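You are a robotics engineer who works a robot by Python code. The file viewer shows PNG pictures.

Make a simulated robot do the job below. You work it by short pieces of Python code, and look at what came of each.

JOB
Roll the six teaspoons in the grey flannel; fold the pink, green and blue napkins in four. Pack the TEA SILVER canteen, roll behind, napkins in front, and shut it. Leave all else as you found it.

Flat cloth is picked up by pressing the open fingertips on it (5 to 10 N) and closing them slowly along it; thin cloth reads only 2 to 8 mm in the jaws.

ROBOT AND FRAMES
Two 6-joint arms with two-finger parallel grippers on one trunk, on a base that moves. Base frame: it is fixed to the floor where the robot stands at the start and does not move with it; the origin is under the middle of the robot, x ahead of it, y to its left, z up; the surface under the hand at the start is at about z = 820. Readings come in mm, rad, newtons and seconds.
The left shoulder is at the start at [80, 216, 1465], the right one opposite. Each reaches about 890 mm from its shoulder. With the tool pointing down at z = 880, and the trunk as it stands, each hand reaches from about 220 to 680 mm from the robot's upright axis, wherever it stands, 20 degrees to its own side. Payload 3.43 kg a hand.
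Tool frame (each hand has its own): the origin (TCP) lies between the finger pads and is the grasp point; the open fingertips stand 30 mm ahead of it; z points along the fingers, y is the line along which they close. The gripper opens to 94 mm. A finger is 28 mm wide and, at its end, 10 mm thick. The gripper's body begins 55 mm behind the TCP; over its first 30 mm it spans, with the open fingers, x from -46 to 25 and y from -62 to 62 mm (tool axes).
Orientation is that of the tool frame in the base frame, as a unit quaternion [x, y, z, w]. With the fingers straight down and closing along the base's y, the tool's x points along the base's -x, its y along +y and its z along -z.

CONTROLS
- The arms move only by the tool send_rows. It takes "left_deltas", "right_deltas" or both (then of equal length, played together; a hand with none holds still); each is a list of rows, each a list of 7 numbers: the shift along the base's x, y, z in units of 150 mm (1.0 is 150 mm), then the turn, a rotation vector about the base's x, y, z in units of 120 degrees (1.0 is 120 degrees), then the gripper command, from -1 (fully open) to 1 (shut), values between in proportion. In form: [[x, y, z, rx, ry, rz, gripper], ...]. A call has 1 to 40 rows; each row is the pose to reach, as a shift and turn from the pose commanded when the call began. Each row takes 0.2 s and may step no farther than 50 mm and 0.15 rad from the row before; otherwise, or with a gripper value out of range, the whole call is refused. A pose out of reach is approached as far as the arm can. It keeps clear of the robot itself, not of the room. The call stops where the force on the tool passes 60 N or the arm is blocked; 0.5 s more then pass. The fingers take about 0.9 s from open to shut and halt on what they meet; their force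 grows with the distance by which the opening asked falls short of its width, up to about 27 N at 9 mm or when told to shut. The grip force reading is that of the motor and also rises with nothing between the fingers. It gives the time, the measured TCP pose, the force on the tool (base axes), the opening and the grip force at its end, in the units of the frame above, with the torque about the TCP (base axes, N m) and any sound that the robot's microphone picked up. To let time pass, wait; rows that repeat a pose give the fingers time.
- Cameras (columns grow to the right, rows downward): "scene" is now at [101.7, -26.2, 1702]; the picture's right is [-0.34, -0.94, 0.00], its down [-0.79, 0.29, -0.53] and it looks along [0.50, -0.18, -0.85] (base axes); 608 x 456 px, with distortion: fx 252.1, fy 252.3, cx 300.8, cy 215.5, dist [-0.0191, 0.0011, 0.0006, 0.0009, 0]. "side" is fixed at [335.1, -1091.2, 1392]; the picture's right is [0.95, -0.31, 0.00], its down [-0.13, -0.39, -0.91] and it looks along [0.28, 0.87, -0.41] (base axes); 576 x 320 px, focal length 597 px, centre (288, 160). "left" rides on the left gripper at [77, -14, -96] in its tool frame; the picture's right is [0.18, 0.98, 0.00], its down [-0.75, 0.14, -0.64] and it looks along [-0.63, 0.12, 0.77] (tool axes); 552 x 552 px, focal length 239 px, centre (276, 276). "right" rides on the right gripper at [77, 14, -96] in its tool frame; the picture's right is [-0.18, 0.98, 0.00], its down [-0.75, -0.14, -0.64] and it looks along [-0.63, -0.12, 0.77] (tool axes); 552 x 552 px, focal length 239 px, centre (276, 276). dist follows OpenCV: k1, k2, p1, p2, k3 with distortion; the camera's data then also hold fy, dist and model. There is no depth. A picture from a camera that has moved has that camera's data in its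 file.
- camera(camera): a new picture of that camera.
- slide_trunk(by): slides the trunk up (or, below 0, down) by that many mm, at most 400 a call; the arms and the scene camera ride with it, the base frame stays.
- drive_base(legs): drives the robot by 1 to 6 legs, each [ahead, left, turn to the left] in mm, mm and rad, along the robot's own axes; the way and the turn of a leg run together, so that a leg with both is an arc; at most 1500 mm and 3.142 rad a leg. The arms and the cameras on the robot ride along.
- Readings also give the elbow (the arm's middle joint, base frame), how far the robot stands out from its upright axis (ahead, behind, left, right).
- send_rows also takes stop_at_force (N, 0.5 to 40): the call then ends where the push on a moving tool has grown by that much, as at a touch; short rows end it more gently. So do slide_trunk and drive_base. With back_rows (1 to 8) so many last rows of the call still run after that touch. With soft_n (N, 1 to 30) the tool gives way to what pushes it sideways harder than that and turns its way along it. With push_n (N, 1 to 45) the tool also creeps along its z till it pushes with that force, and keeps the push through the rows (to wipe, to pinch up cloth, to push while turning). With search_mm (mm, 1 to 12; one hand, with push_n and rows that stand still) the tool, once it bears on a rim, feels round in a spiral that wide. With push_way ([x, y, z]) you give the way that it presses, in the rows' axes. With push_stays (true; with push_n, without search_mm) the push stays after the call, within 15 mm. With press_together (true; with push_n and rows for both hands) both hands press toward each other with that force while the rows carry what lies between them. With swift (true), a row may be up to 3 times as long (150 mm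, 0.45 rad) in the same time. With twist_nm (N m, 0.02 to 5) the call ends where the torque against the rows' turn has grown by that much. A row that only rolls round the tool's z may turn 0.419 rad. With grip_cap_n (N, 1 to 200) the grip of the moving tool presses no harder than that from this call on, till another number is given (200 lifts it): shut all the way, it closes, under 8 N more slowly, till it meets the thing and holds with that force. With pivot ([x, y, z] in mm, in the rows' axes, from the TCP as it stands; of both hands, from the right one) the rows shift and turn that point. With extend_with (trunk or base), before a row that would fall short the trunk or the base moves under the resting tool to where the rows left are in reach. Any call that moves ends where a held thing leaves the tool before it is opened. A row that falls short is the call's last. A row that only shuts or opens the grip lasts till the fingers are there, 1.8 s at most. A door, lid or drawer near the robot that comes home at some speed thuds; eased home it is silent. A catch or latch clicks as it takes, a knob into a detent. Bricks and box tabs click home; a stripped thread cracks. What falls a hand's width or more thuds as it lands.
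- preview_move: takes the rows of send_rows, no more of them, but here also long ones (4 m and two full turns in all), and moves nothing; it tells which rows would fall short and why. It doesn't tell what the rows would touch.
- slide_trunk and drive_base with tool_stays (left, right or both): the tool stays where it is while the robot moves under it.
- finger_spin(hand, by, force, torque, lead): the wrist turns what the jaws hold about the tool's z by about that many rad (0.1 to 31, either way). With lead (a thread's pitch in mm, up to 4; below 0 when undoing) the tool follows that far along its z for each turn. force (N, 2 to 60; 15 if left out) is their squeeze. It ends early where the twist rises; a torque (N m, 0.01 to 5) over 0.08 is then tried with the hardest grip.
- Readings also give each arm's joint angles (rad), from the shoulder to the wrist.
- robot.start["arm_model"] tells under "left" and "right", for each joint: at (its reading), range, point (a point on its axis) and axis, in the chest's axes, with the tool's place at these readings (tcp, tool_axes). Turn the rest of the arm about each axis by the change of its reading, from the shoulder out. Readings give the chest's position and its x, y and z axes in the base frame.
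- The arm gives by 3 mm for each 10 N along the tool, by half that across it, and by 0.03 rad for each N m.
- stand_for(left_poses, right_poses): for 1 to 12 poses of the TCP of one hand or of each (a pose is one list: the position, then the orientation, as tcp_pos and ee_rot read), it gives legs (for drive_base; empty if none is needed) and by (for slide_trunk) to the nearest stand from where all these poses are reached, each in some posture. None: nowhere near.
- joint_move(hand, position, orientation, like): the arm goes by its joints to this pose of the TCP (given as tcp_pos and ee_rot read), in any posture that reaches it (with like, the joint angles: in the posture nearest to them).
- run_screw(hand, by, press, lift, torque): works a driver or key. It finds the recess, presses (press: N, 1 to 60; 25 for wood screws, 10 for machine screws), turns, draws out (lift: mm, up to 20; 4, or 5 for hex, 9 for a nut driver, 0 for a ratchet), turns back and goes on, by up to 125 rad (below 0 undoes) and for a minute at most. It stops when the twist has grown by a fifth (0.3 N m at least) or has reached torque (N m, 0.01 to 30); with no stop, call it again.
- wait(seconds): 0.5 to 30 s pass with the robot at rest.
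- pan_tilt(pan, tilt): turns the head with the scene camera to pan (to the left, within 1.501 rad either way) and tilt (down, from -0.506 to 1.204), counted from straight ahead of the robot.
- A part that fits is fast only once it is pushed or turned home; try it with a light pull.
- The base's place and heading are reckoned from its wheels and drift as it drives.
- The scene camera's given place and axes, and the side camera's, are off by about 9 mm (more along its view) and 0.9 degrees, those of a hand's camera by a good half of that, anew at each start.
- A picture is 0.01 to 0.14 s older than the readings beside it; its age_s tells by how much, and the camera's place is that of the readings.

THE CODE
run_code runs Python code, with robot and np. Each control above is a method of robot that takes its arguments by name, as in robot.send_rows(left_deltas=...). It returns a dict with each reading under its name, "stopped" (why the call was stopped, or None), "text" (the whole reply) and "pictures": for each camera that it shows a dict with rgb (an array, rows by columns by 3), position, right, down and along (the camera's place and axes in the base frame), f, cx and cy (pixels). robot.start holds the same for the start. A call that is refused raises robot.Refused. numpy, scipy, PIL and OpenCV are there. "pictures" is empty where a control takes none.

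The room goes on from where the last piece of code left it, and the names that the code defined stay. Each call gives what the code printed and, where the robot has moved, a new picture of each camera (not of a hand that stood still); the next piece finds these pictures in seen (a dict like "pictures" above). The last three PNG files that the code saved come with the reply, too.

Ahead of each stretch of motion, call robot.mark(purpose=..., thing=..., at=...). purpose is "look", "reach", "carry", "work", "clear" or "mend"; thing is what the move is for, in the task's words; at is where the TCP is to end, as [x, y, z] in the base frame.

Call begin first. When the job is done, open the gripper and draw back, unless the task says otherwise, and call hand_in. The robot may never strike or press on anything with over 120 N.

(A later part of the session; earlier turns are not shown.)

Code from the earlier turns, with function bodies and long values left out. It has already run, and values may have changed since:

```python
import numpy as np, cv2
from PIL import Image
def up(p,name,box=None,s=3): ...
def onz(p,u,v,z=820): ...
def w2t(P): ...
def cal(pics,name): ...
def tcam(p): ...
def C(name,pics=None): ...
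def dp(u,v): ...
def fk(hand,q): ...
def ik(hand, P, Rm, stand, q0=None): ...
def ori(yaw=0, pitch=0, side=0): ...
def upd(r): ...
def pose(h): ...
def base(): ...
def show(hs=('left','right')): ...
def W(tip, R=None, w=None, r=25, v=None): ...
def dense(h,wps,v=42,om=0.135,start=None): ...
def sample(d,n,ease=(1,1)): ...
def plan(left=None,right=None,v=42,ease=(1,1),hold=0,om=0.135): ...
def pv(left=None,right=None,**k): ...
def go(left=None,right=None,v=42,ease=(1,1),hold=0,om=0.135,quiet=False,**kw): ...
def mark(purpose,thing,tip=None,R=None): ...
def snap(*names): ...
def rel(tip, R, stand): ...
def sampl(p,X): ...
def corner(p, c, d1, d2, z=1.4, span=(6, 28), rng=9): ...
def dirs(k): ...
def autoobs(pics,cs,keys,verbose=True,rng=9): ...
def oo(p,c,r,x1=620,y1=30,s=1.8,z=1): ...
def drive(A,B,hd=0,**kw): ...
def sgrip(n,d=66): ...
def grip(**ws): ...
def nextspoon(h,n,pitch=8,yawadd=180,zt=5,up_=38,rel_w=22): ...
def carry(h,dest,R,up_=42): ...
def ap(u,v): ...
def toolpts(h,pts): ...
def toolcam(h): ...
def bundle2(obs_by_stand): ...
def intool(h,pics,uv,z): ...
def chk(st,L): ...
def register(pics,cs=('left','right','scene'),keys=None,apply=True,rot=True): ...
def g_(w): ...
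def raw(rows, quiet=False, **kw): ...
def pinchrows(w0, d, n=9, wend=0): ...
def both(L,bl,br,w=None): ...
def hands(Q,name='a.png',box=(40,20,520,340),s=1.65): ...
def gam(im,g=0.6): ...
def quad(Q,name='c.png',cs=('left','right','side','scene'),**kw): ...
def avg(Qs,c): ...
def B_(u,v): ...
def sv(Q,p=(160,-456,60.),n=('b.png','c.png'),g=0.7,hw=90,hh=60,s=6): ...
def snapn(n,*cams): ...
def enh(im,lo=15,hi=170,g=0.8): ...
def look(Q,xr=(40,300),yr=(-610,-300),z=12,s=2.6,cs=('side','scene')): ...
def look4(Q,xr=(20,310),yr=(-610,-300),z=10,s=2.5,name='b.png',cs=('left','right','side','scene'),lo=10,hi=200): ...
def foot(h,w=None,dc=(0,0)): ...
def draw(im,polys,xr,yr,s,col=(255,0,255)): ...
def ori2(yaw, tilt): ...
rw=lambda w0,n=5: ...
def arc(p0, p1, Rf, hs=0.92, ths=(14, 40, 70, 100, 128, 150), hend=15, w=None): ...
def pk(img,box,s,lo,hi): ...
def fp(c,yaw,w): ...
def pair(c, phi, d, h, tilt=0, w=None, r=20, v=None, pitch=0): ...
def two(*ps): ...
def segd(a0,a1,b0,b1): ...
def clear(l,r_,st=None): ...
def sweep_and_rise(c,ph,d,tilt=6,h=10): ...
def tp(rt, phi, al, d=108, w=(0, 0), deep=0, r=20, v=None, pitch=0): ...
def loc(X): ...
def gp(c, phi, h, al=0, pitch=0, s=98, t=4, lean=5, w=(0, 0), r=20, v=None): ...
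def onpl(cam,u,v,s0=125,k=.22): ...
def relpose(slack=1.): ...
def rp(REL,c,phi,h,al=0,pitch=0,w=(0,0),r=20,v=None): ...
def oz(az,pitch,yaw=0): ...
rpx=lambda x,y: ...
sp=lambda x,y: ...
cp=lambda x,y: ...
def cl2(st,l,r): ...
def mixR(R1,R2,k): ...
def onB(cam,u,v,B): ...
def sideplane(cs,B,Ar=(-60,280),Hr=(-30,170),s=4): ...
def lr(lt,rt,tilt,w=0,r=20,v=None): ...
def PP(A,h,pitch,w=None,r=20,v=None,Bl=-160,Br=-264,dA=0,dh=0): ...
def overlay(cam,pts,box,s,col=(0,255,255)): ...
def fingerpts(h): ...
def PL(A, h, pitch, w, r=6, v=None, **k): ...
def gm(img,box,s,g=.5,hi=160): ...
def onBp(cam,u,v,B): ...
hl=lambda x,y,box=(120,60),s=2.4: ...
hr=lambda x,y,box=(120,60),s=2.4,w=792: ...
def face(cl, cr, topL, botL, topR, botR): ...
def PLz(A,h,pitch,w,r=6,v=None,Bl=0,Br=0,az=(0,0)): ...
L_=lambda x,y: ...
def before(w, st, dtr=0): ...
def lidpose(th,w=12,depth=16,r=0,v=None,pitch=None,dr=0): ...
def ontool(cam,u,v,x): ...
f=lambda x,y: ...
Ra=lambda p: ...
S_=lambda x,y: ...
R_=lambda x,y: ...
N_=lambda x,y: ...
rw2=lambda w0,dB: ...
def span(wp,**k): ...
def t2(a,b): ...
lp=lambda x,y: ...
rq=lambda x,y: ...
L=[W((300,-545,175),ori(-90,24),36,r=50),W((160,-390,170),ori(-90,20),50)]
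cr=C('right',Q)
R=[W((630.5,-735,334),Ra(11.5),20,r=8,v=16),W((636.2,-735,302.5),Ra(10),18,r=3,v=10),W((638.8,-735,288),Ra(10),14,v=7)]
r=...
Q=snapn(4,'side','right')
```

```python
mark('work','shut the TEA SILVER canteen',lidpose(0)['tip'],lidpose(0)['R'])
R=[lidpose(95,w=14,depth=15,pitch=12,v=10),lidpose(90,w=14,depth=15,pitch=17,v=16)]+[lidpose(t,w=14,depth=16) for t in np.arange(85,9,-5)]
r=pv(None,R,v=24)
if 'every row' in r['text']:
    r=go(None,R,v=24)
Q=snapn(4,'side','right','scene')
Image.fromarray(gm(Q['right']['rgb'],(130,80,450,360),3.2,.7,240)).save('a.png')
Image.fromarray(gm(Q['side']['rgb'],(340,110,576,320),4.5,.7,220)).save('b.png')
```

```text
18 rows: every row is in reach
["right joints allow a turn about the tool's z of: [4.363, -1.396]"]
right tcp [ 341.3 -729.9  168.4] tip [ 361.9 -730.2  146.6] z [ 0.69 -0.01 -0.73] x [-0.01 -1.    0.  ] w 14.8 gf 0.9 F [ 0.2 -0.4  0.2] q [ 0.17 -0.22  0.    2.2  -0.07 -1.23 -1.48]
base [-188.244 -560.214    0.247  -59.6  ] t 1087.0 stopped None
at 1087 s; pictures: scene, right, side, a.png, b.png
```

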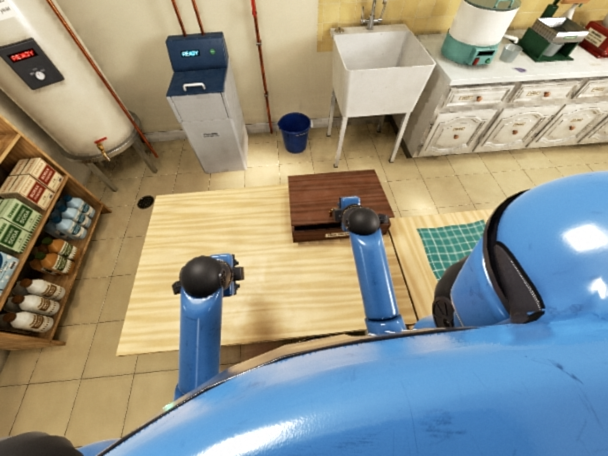

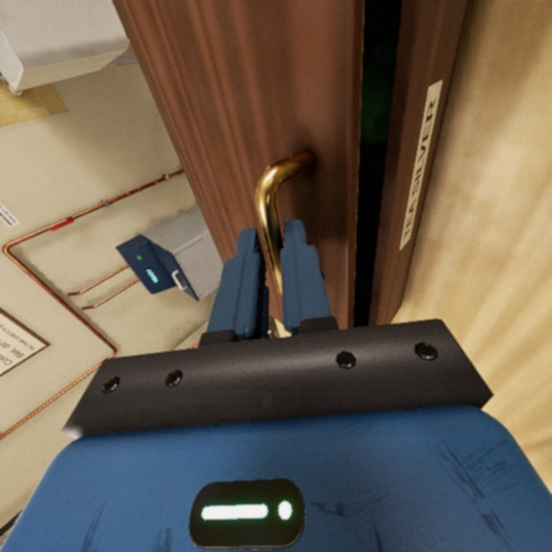

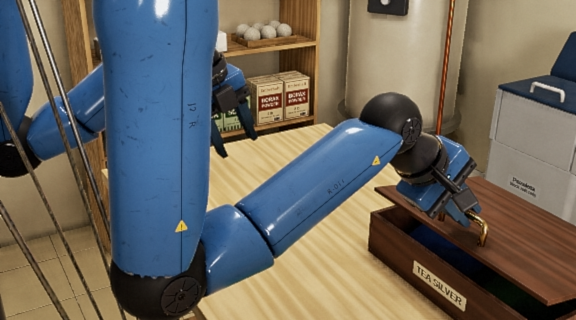

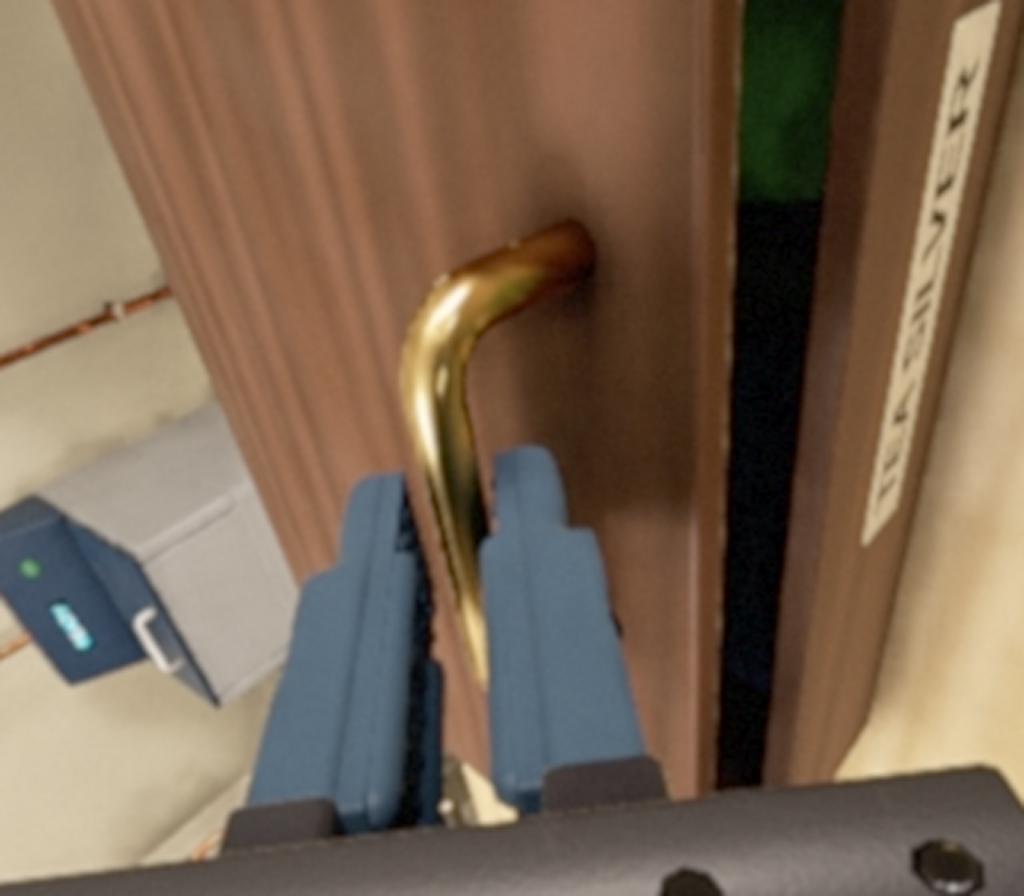

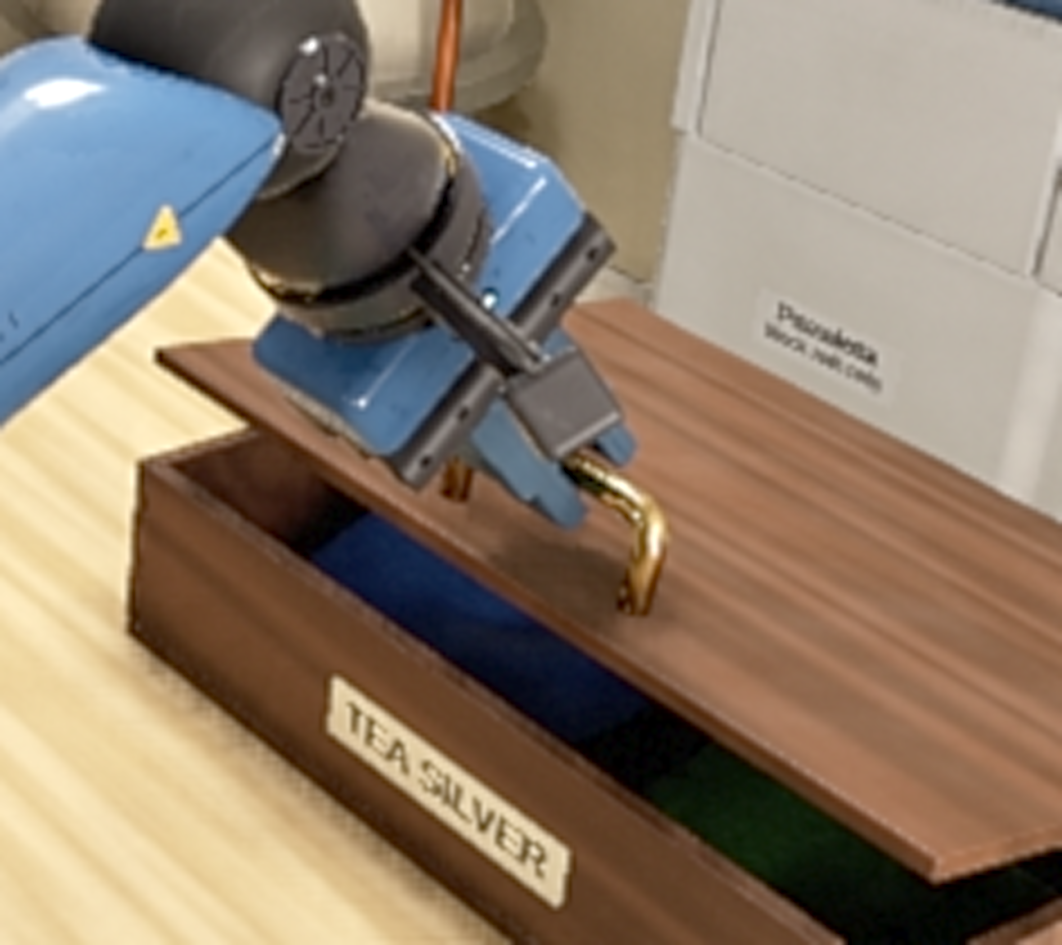

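```python
R=[lidpose(6,w=14,v=10),lidpose(2.5,w=14,v=7),lidpose(-0.3,w=14,v=3)]
r=go(None,R)
Q=snapn(4,'side','right','scene')
Image.fromarray(gm(Q['right']['rgb'],(130,80,450,360),3.2,.7,240)).save('a.png')
Image.fromarray(gm(Q['side']['rgb'],(340,110,576,320),4.5,.7,220)).save('b.png')
```

```text
["right joints allow a turn about the tool's z of: [4.363, -1.571]"]
right tcp [ 331.5 -730.1  130.2] tip [ 352.3 -730.3  108.7] z [ 0.7  -0.01 -0.72] x [-0.02 -1.   -0.01] w 14.3 gf 0.0 F [ 0.2 -1.5  1.2] q [ 0.17 -0.28  0.    2.13 -0.07 -1.08 -1.46]
base [-188.244 -560.214    0.247  -59.6  ] t 1089.0 stopped None
at 1089 s; pictures: scene, right, side, a.png, b.png
```

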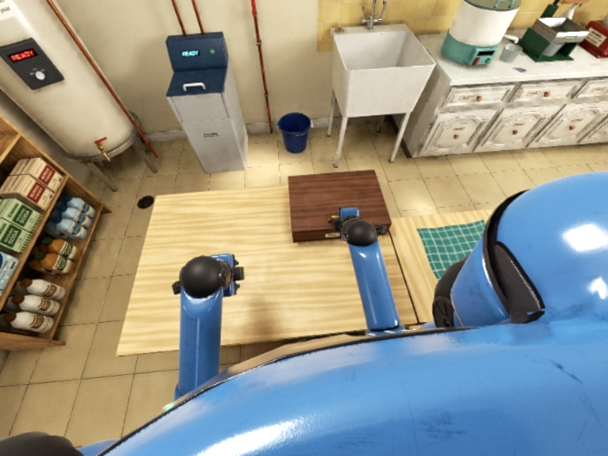

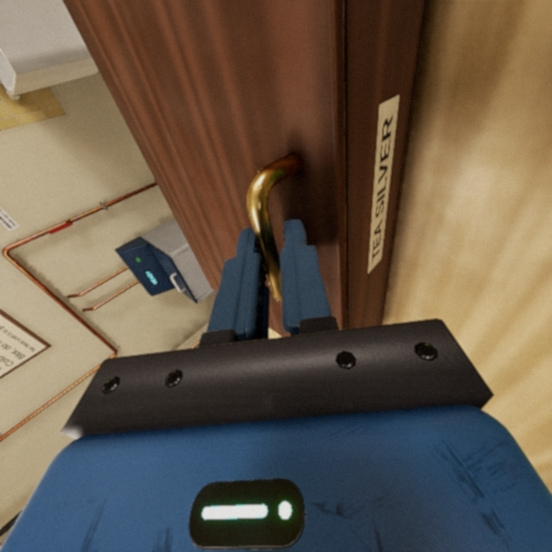

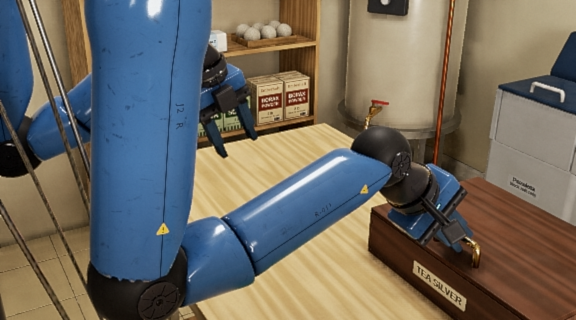

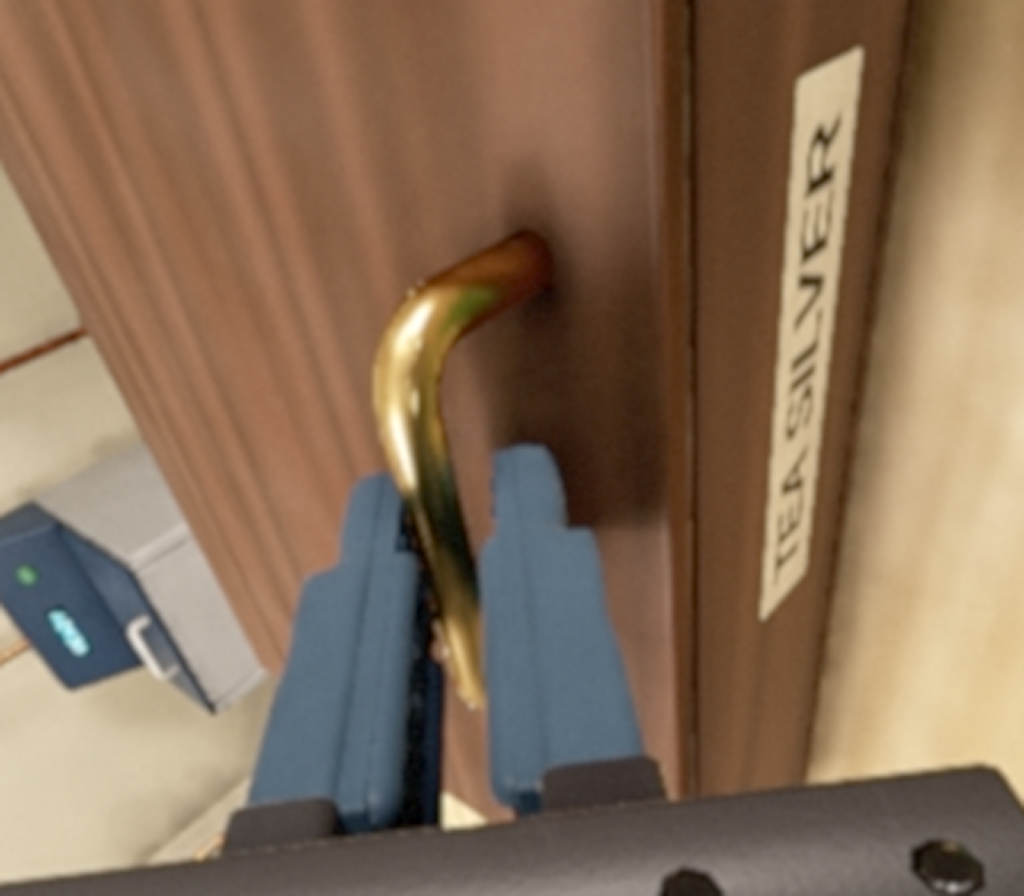

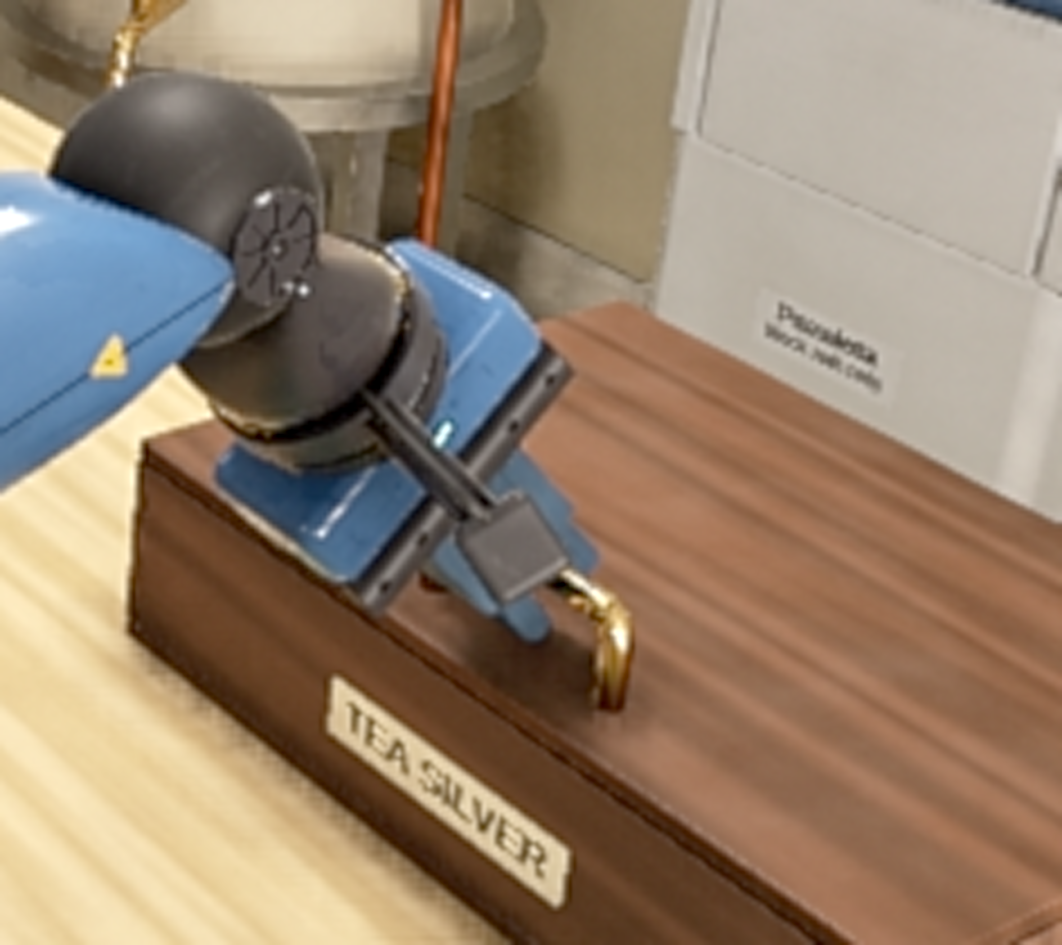

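```python
R=[lidpose(0.2,w=22,depth=10,r=3,v=4),lidpose(0.2,w=26,depth=-14,r=6,v=14),W((300,-730,168),Ra(40),50,r=20,v=26),W((262,-735,200),Ra(28),86,v=30)]
L=[W((150,-390,180),ori(-90,20),86)]
r=pv(None,R)
if 'every row' in r['text']:
    mark('clear','TEA SILVER canteen',(262,-735,200),Ra(28))
    r=go(None,R)
Q=snapn(4,'side','right','scene','left')
up(Q['scene']['rgb'],'a.png',None,2)
Image.fromarray(gm(Q['side']['rgb'],(340,110,576,320),4.5,.7,220)).save('b.png')
```

```text
9 rows: every row is in reach
["right joints allow a turn about the tool's z of: [4.363, -1.396]"]
right tcp [ 248.3 -734.3  225.3] tip [ 262.5 -734.5  198.9] z [ 0.47 -0.01 -0.88] x [-0.01 -1.    0.  ] w 85.5 gf 0.0 F [ 0.5 -0.6 -0.3] q [ 0.18 -0.24  0.    2.53 -0.04 -1.8  -1.5 ]
base [-188.244 -560.214    0.247  -59.6  ] t 1091.8 stopped None
at 1092 s; pictures: scene, right, side, a.png, b.png
```

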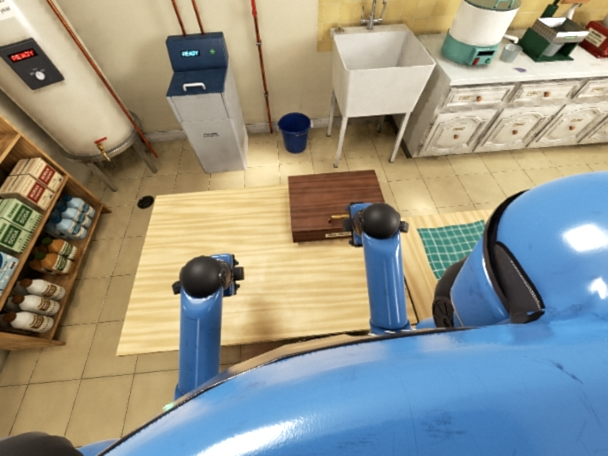

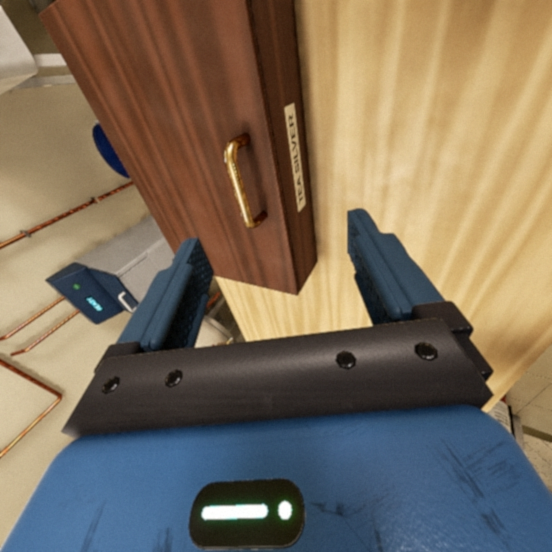

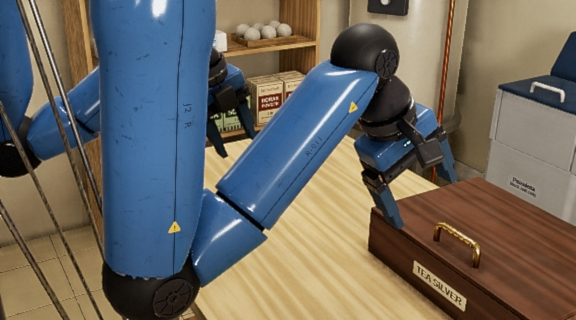

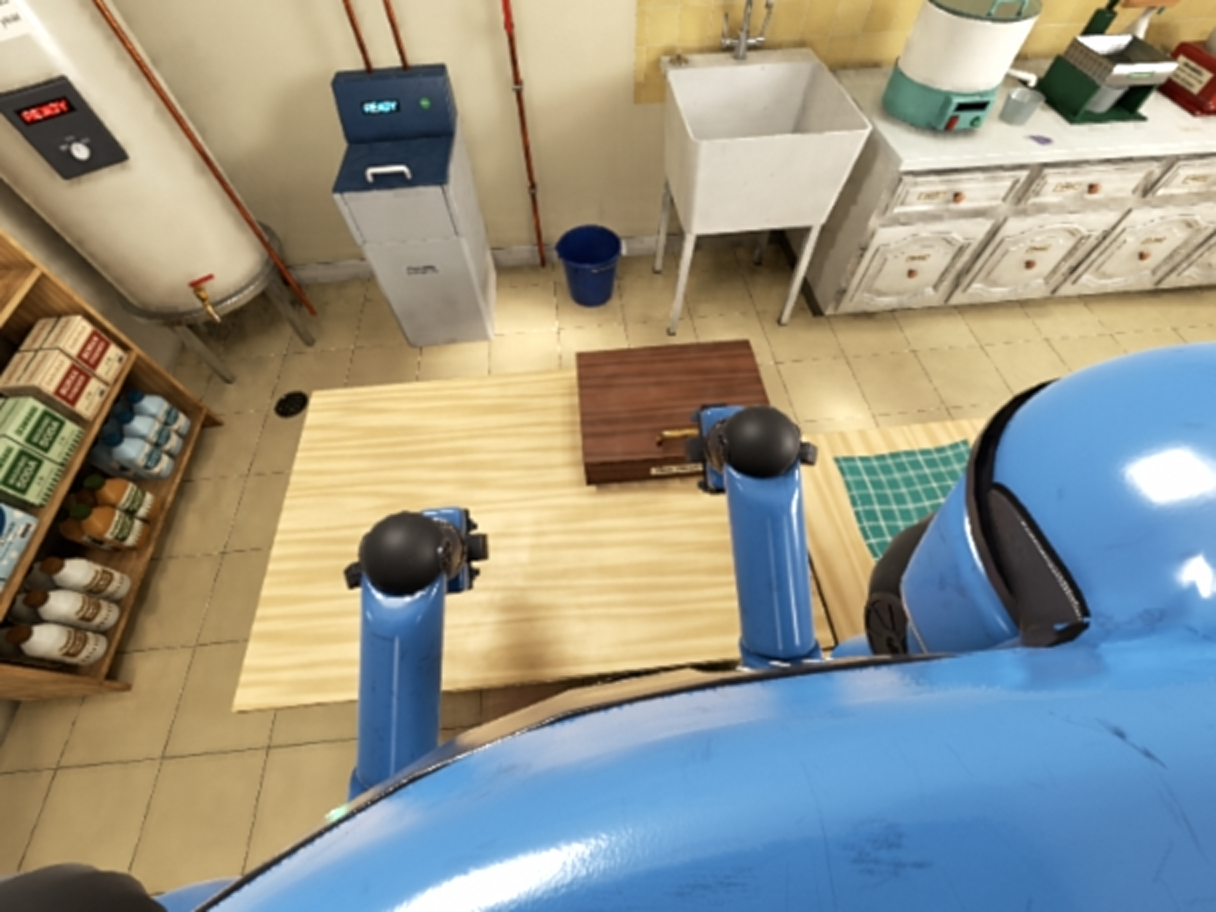

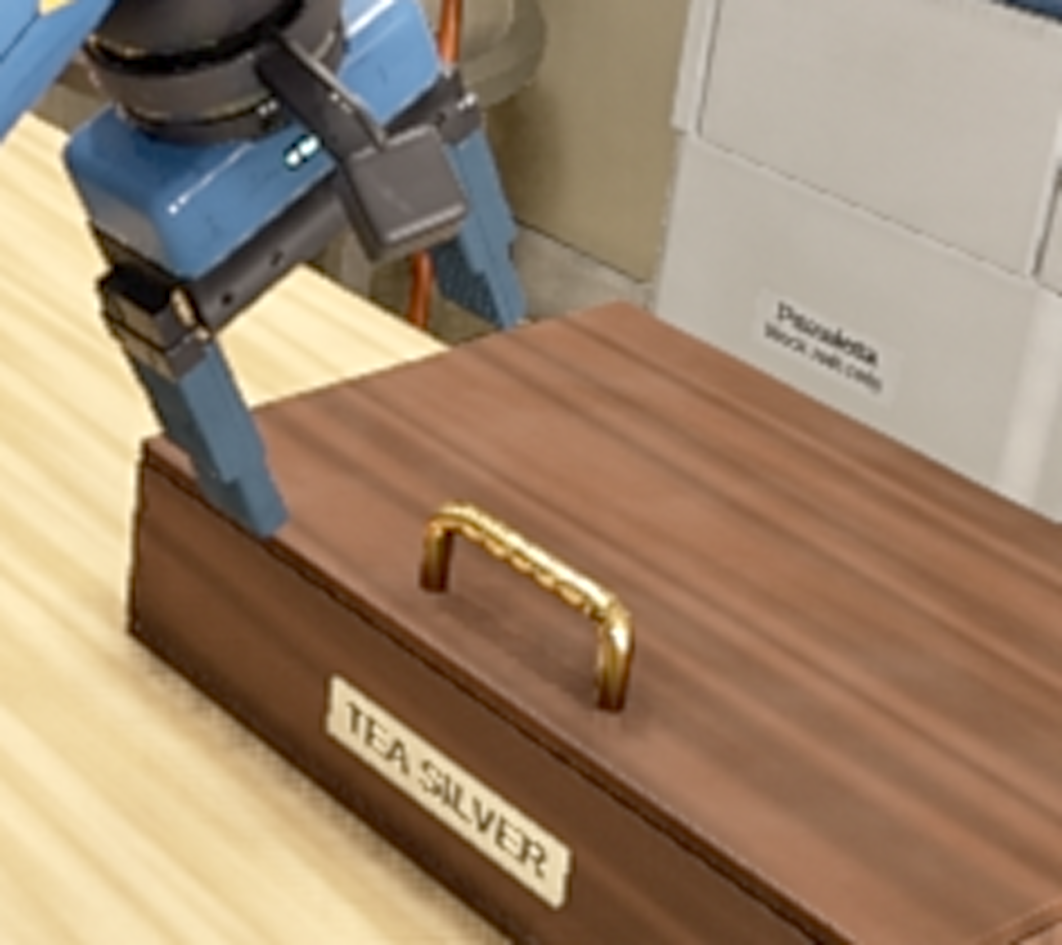

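```python
s0=robot.start['pictures']['side']['rgb'];s1=Q['side']['rgb']
box=(350,160,576,320)
Image.fromarray(np.vstack([gm(s0,box,3.5,.7,220),gm(s1,box,3.5,.7,220)])).save('a.png')
up(robot.start['pictures']['scene']['rgb'],'b.png',None,1.8)
show()
```

```text
left tcp [ 149.9 -389.9  198.8] tip [ 160.  -390.1  170.6] z [ 0.34 -0.01 -0.94] x [-0.    1.   -0.01] w 49.7 gf 0.1 F [ 1.2 -0.8  0.2] q [-0.48 -0.15  0.    2.4  -0.08 -1.91 -1.38]
right tcp [ 248.3 -734.3  225.3] tip [ 262.5 -734.5  198.9] z [ 0.47 -0.01 -0.88] x [-0.01 -1.    0.  ] w 85.5 gf 0.0 F [ 0.5 -0.6 -0.3] q [ 0.18 -0.24  0.    2.53 -0.04 -1.8  -1.5 ]
base [-188.244 -560.214    0.247  -59.6  ] t 1091.8 stopped None
at 1092 s; pictures: a.png, b.png
```

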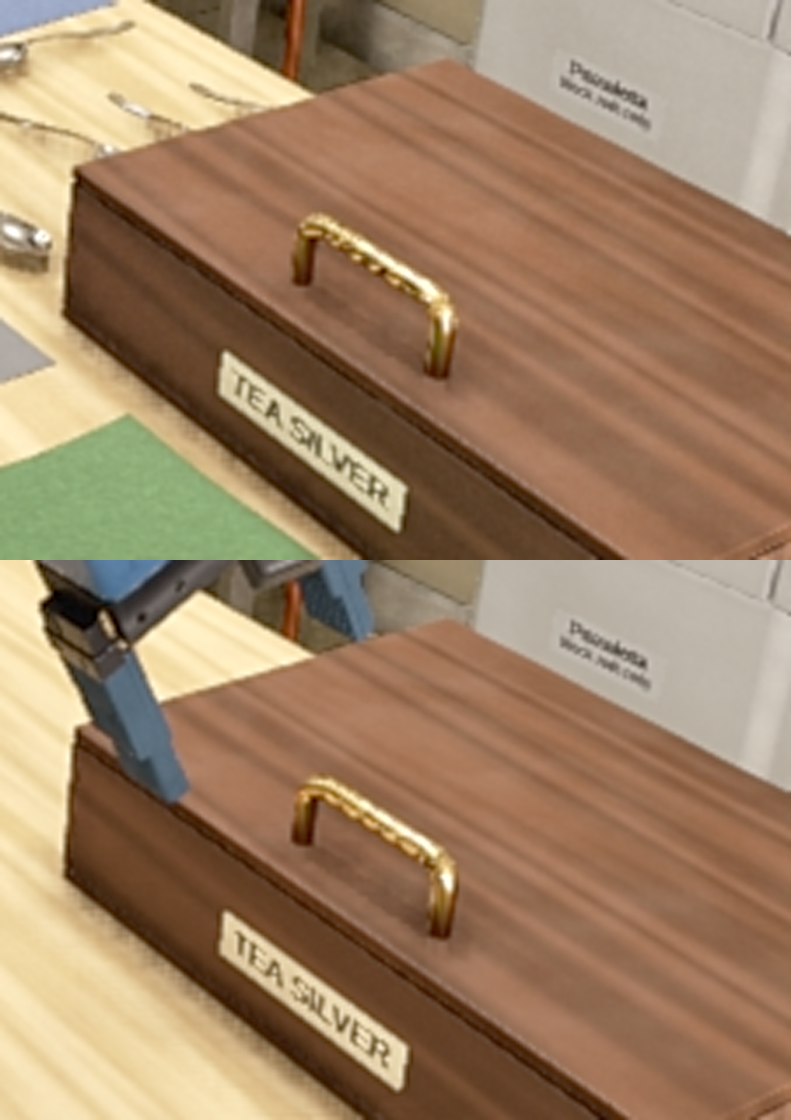

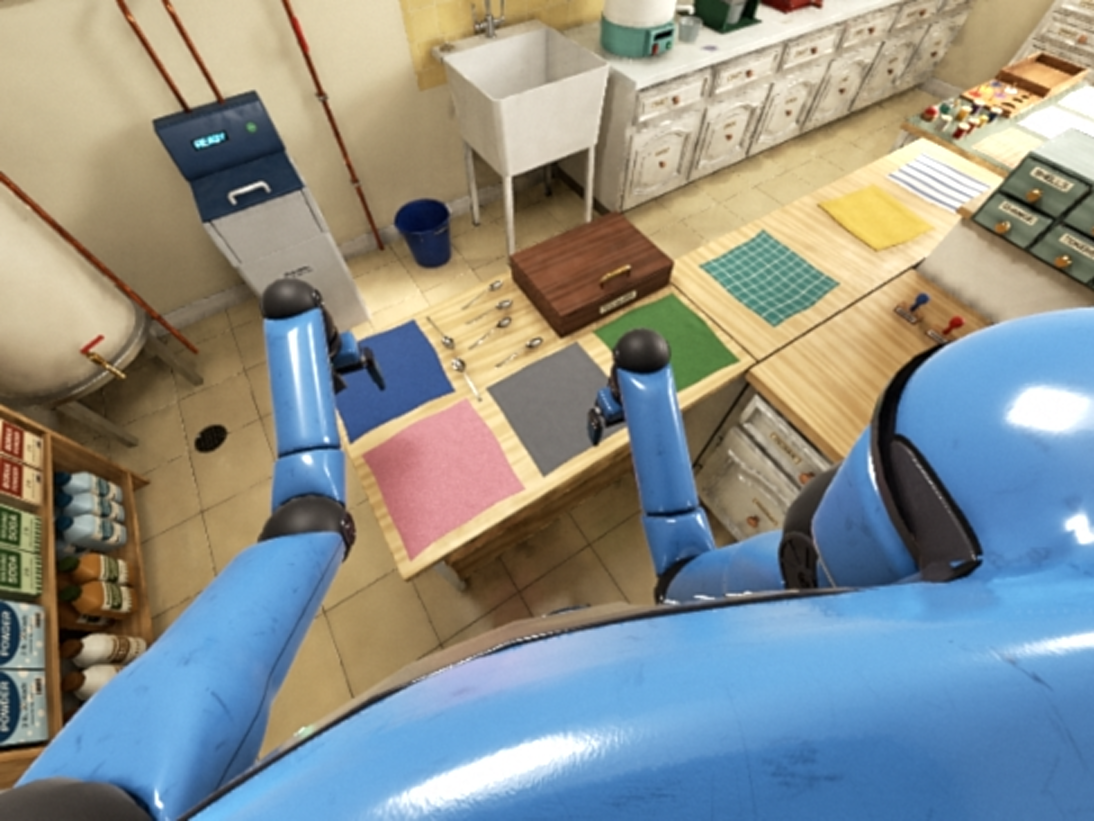

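Request:
hand_in()

```text
Handed in.
```

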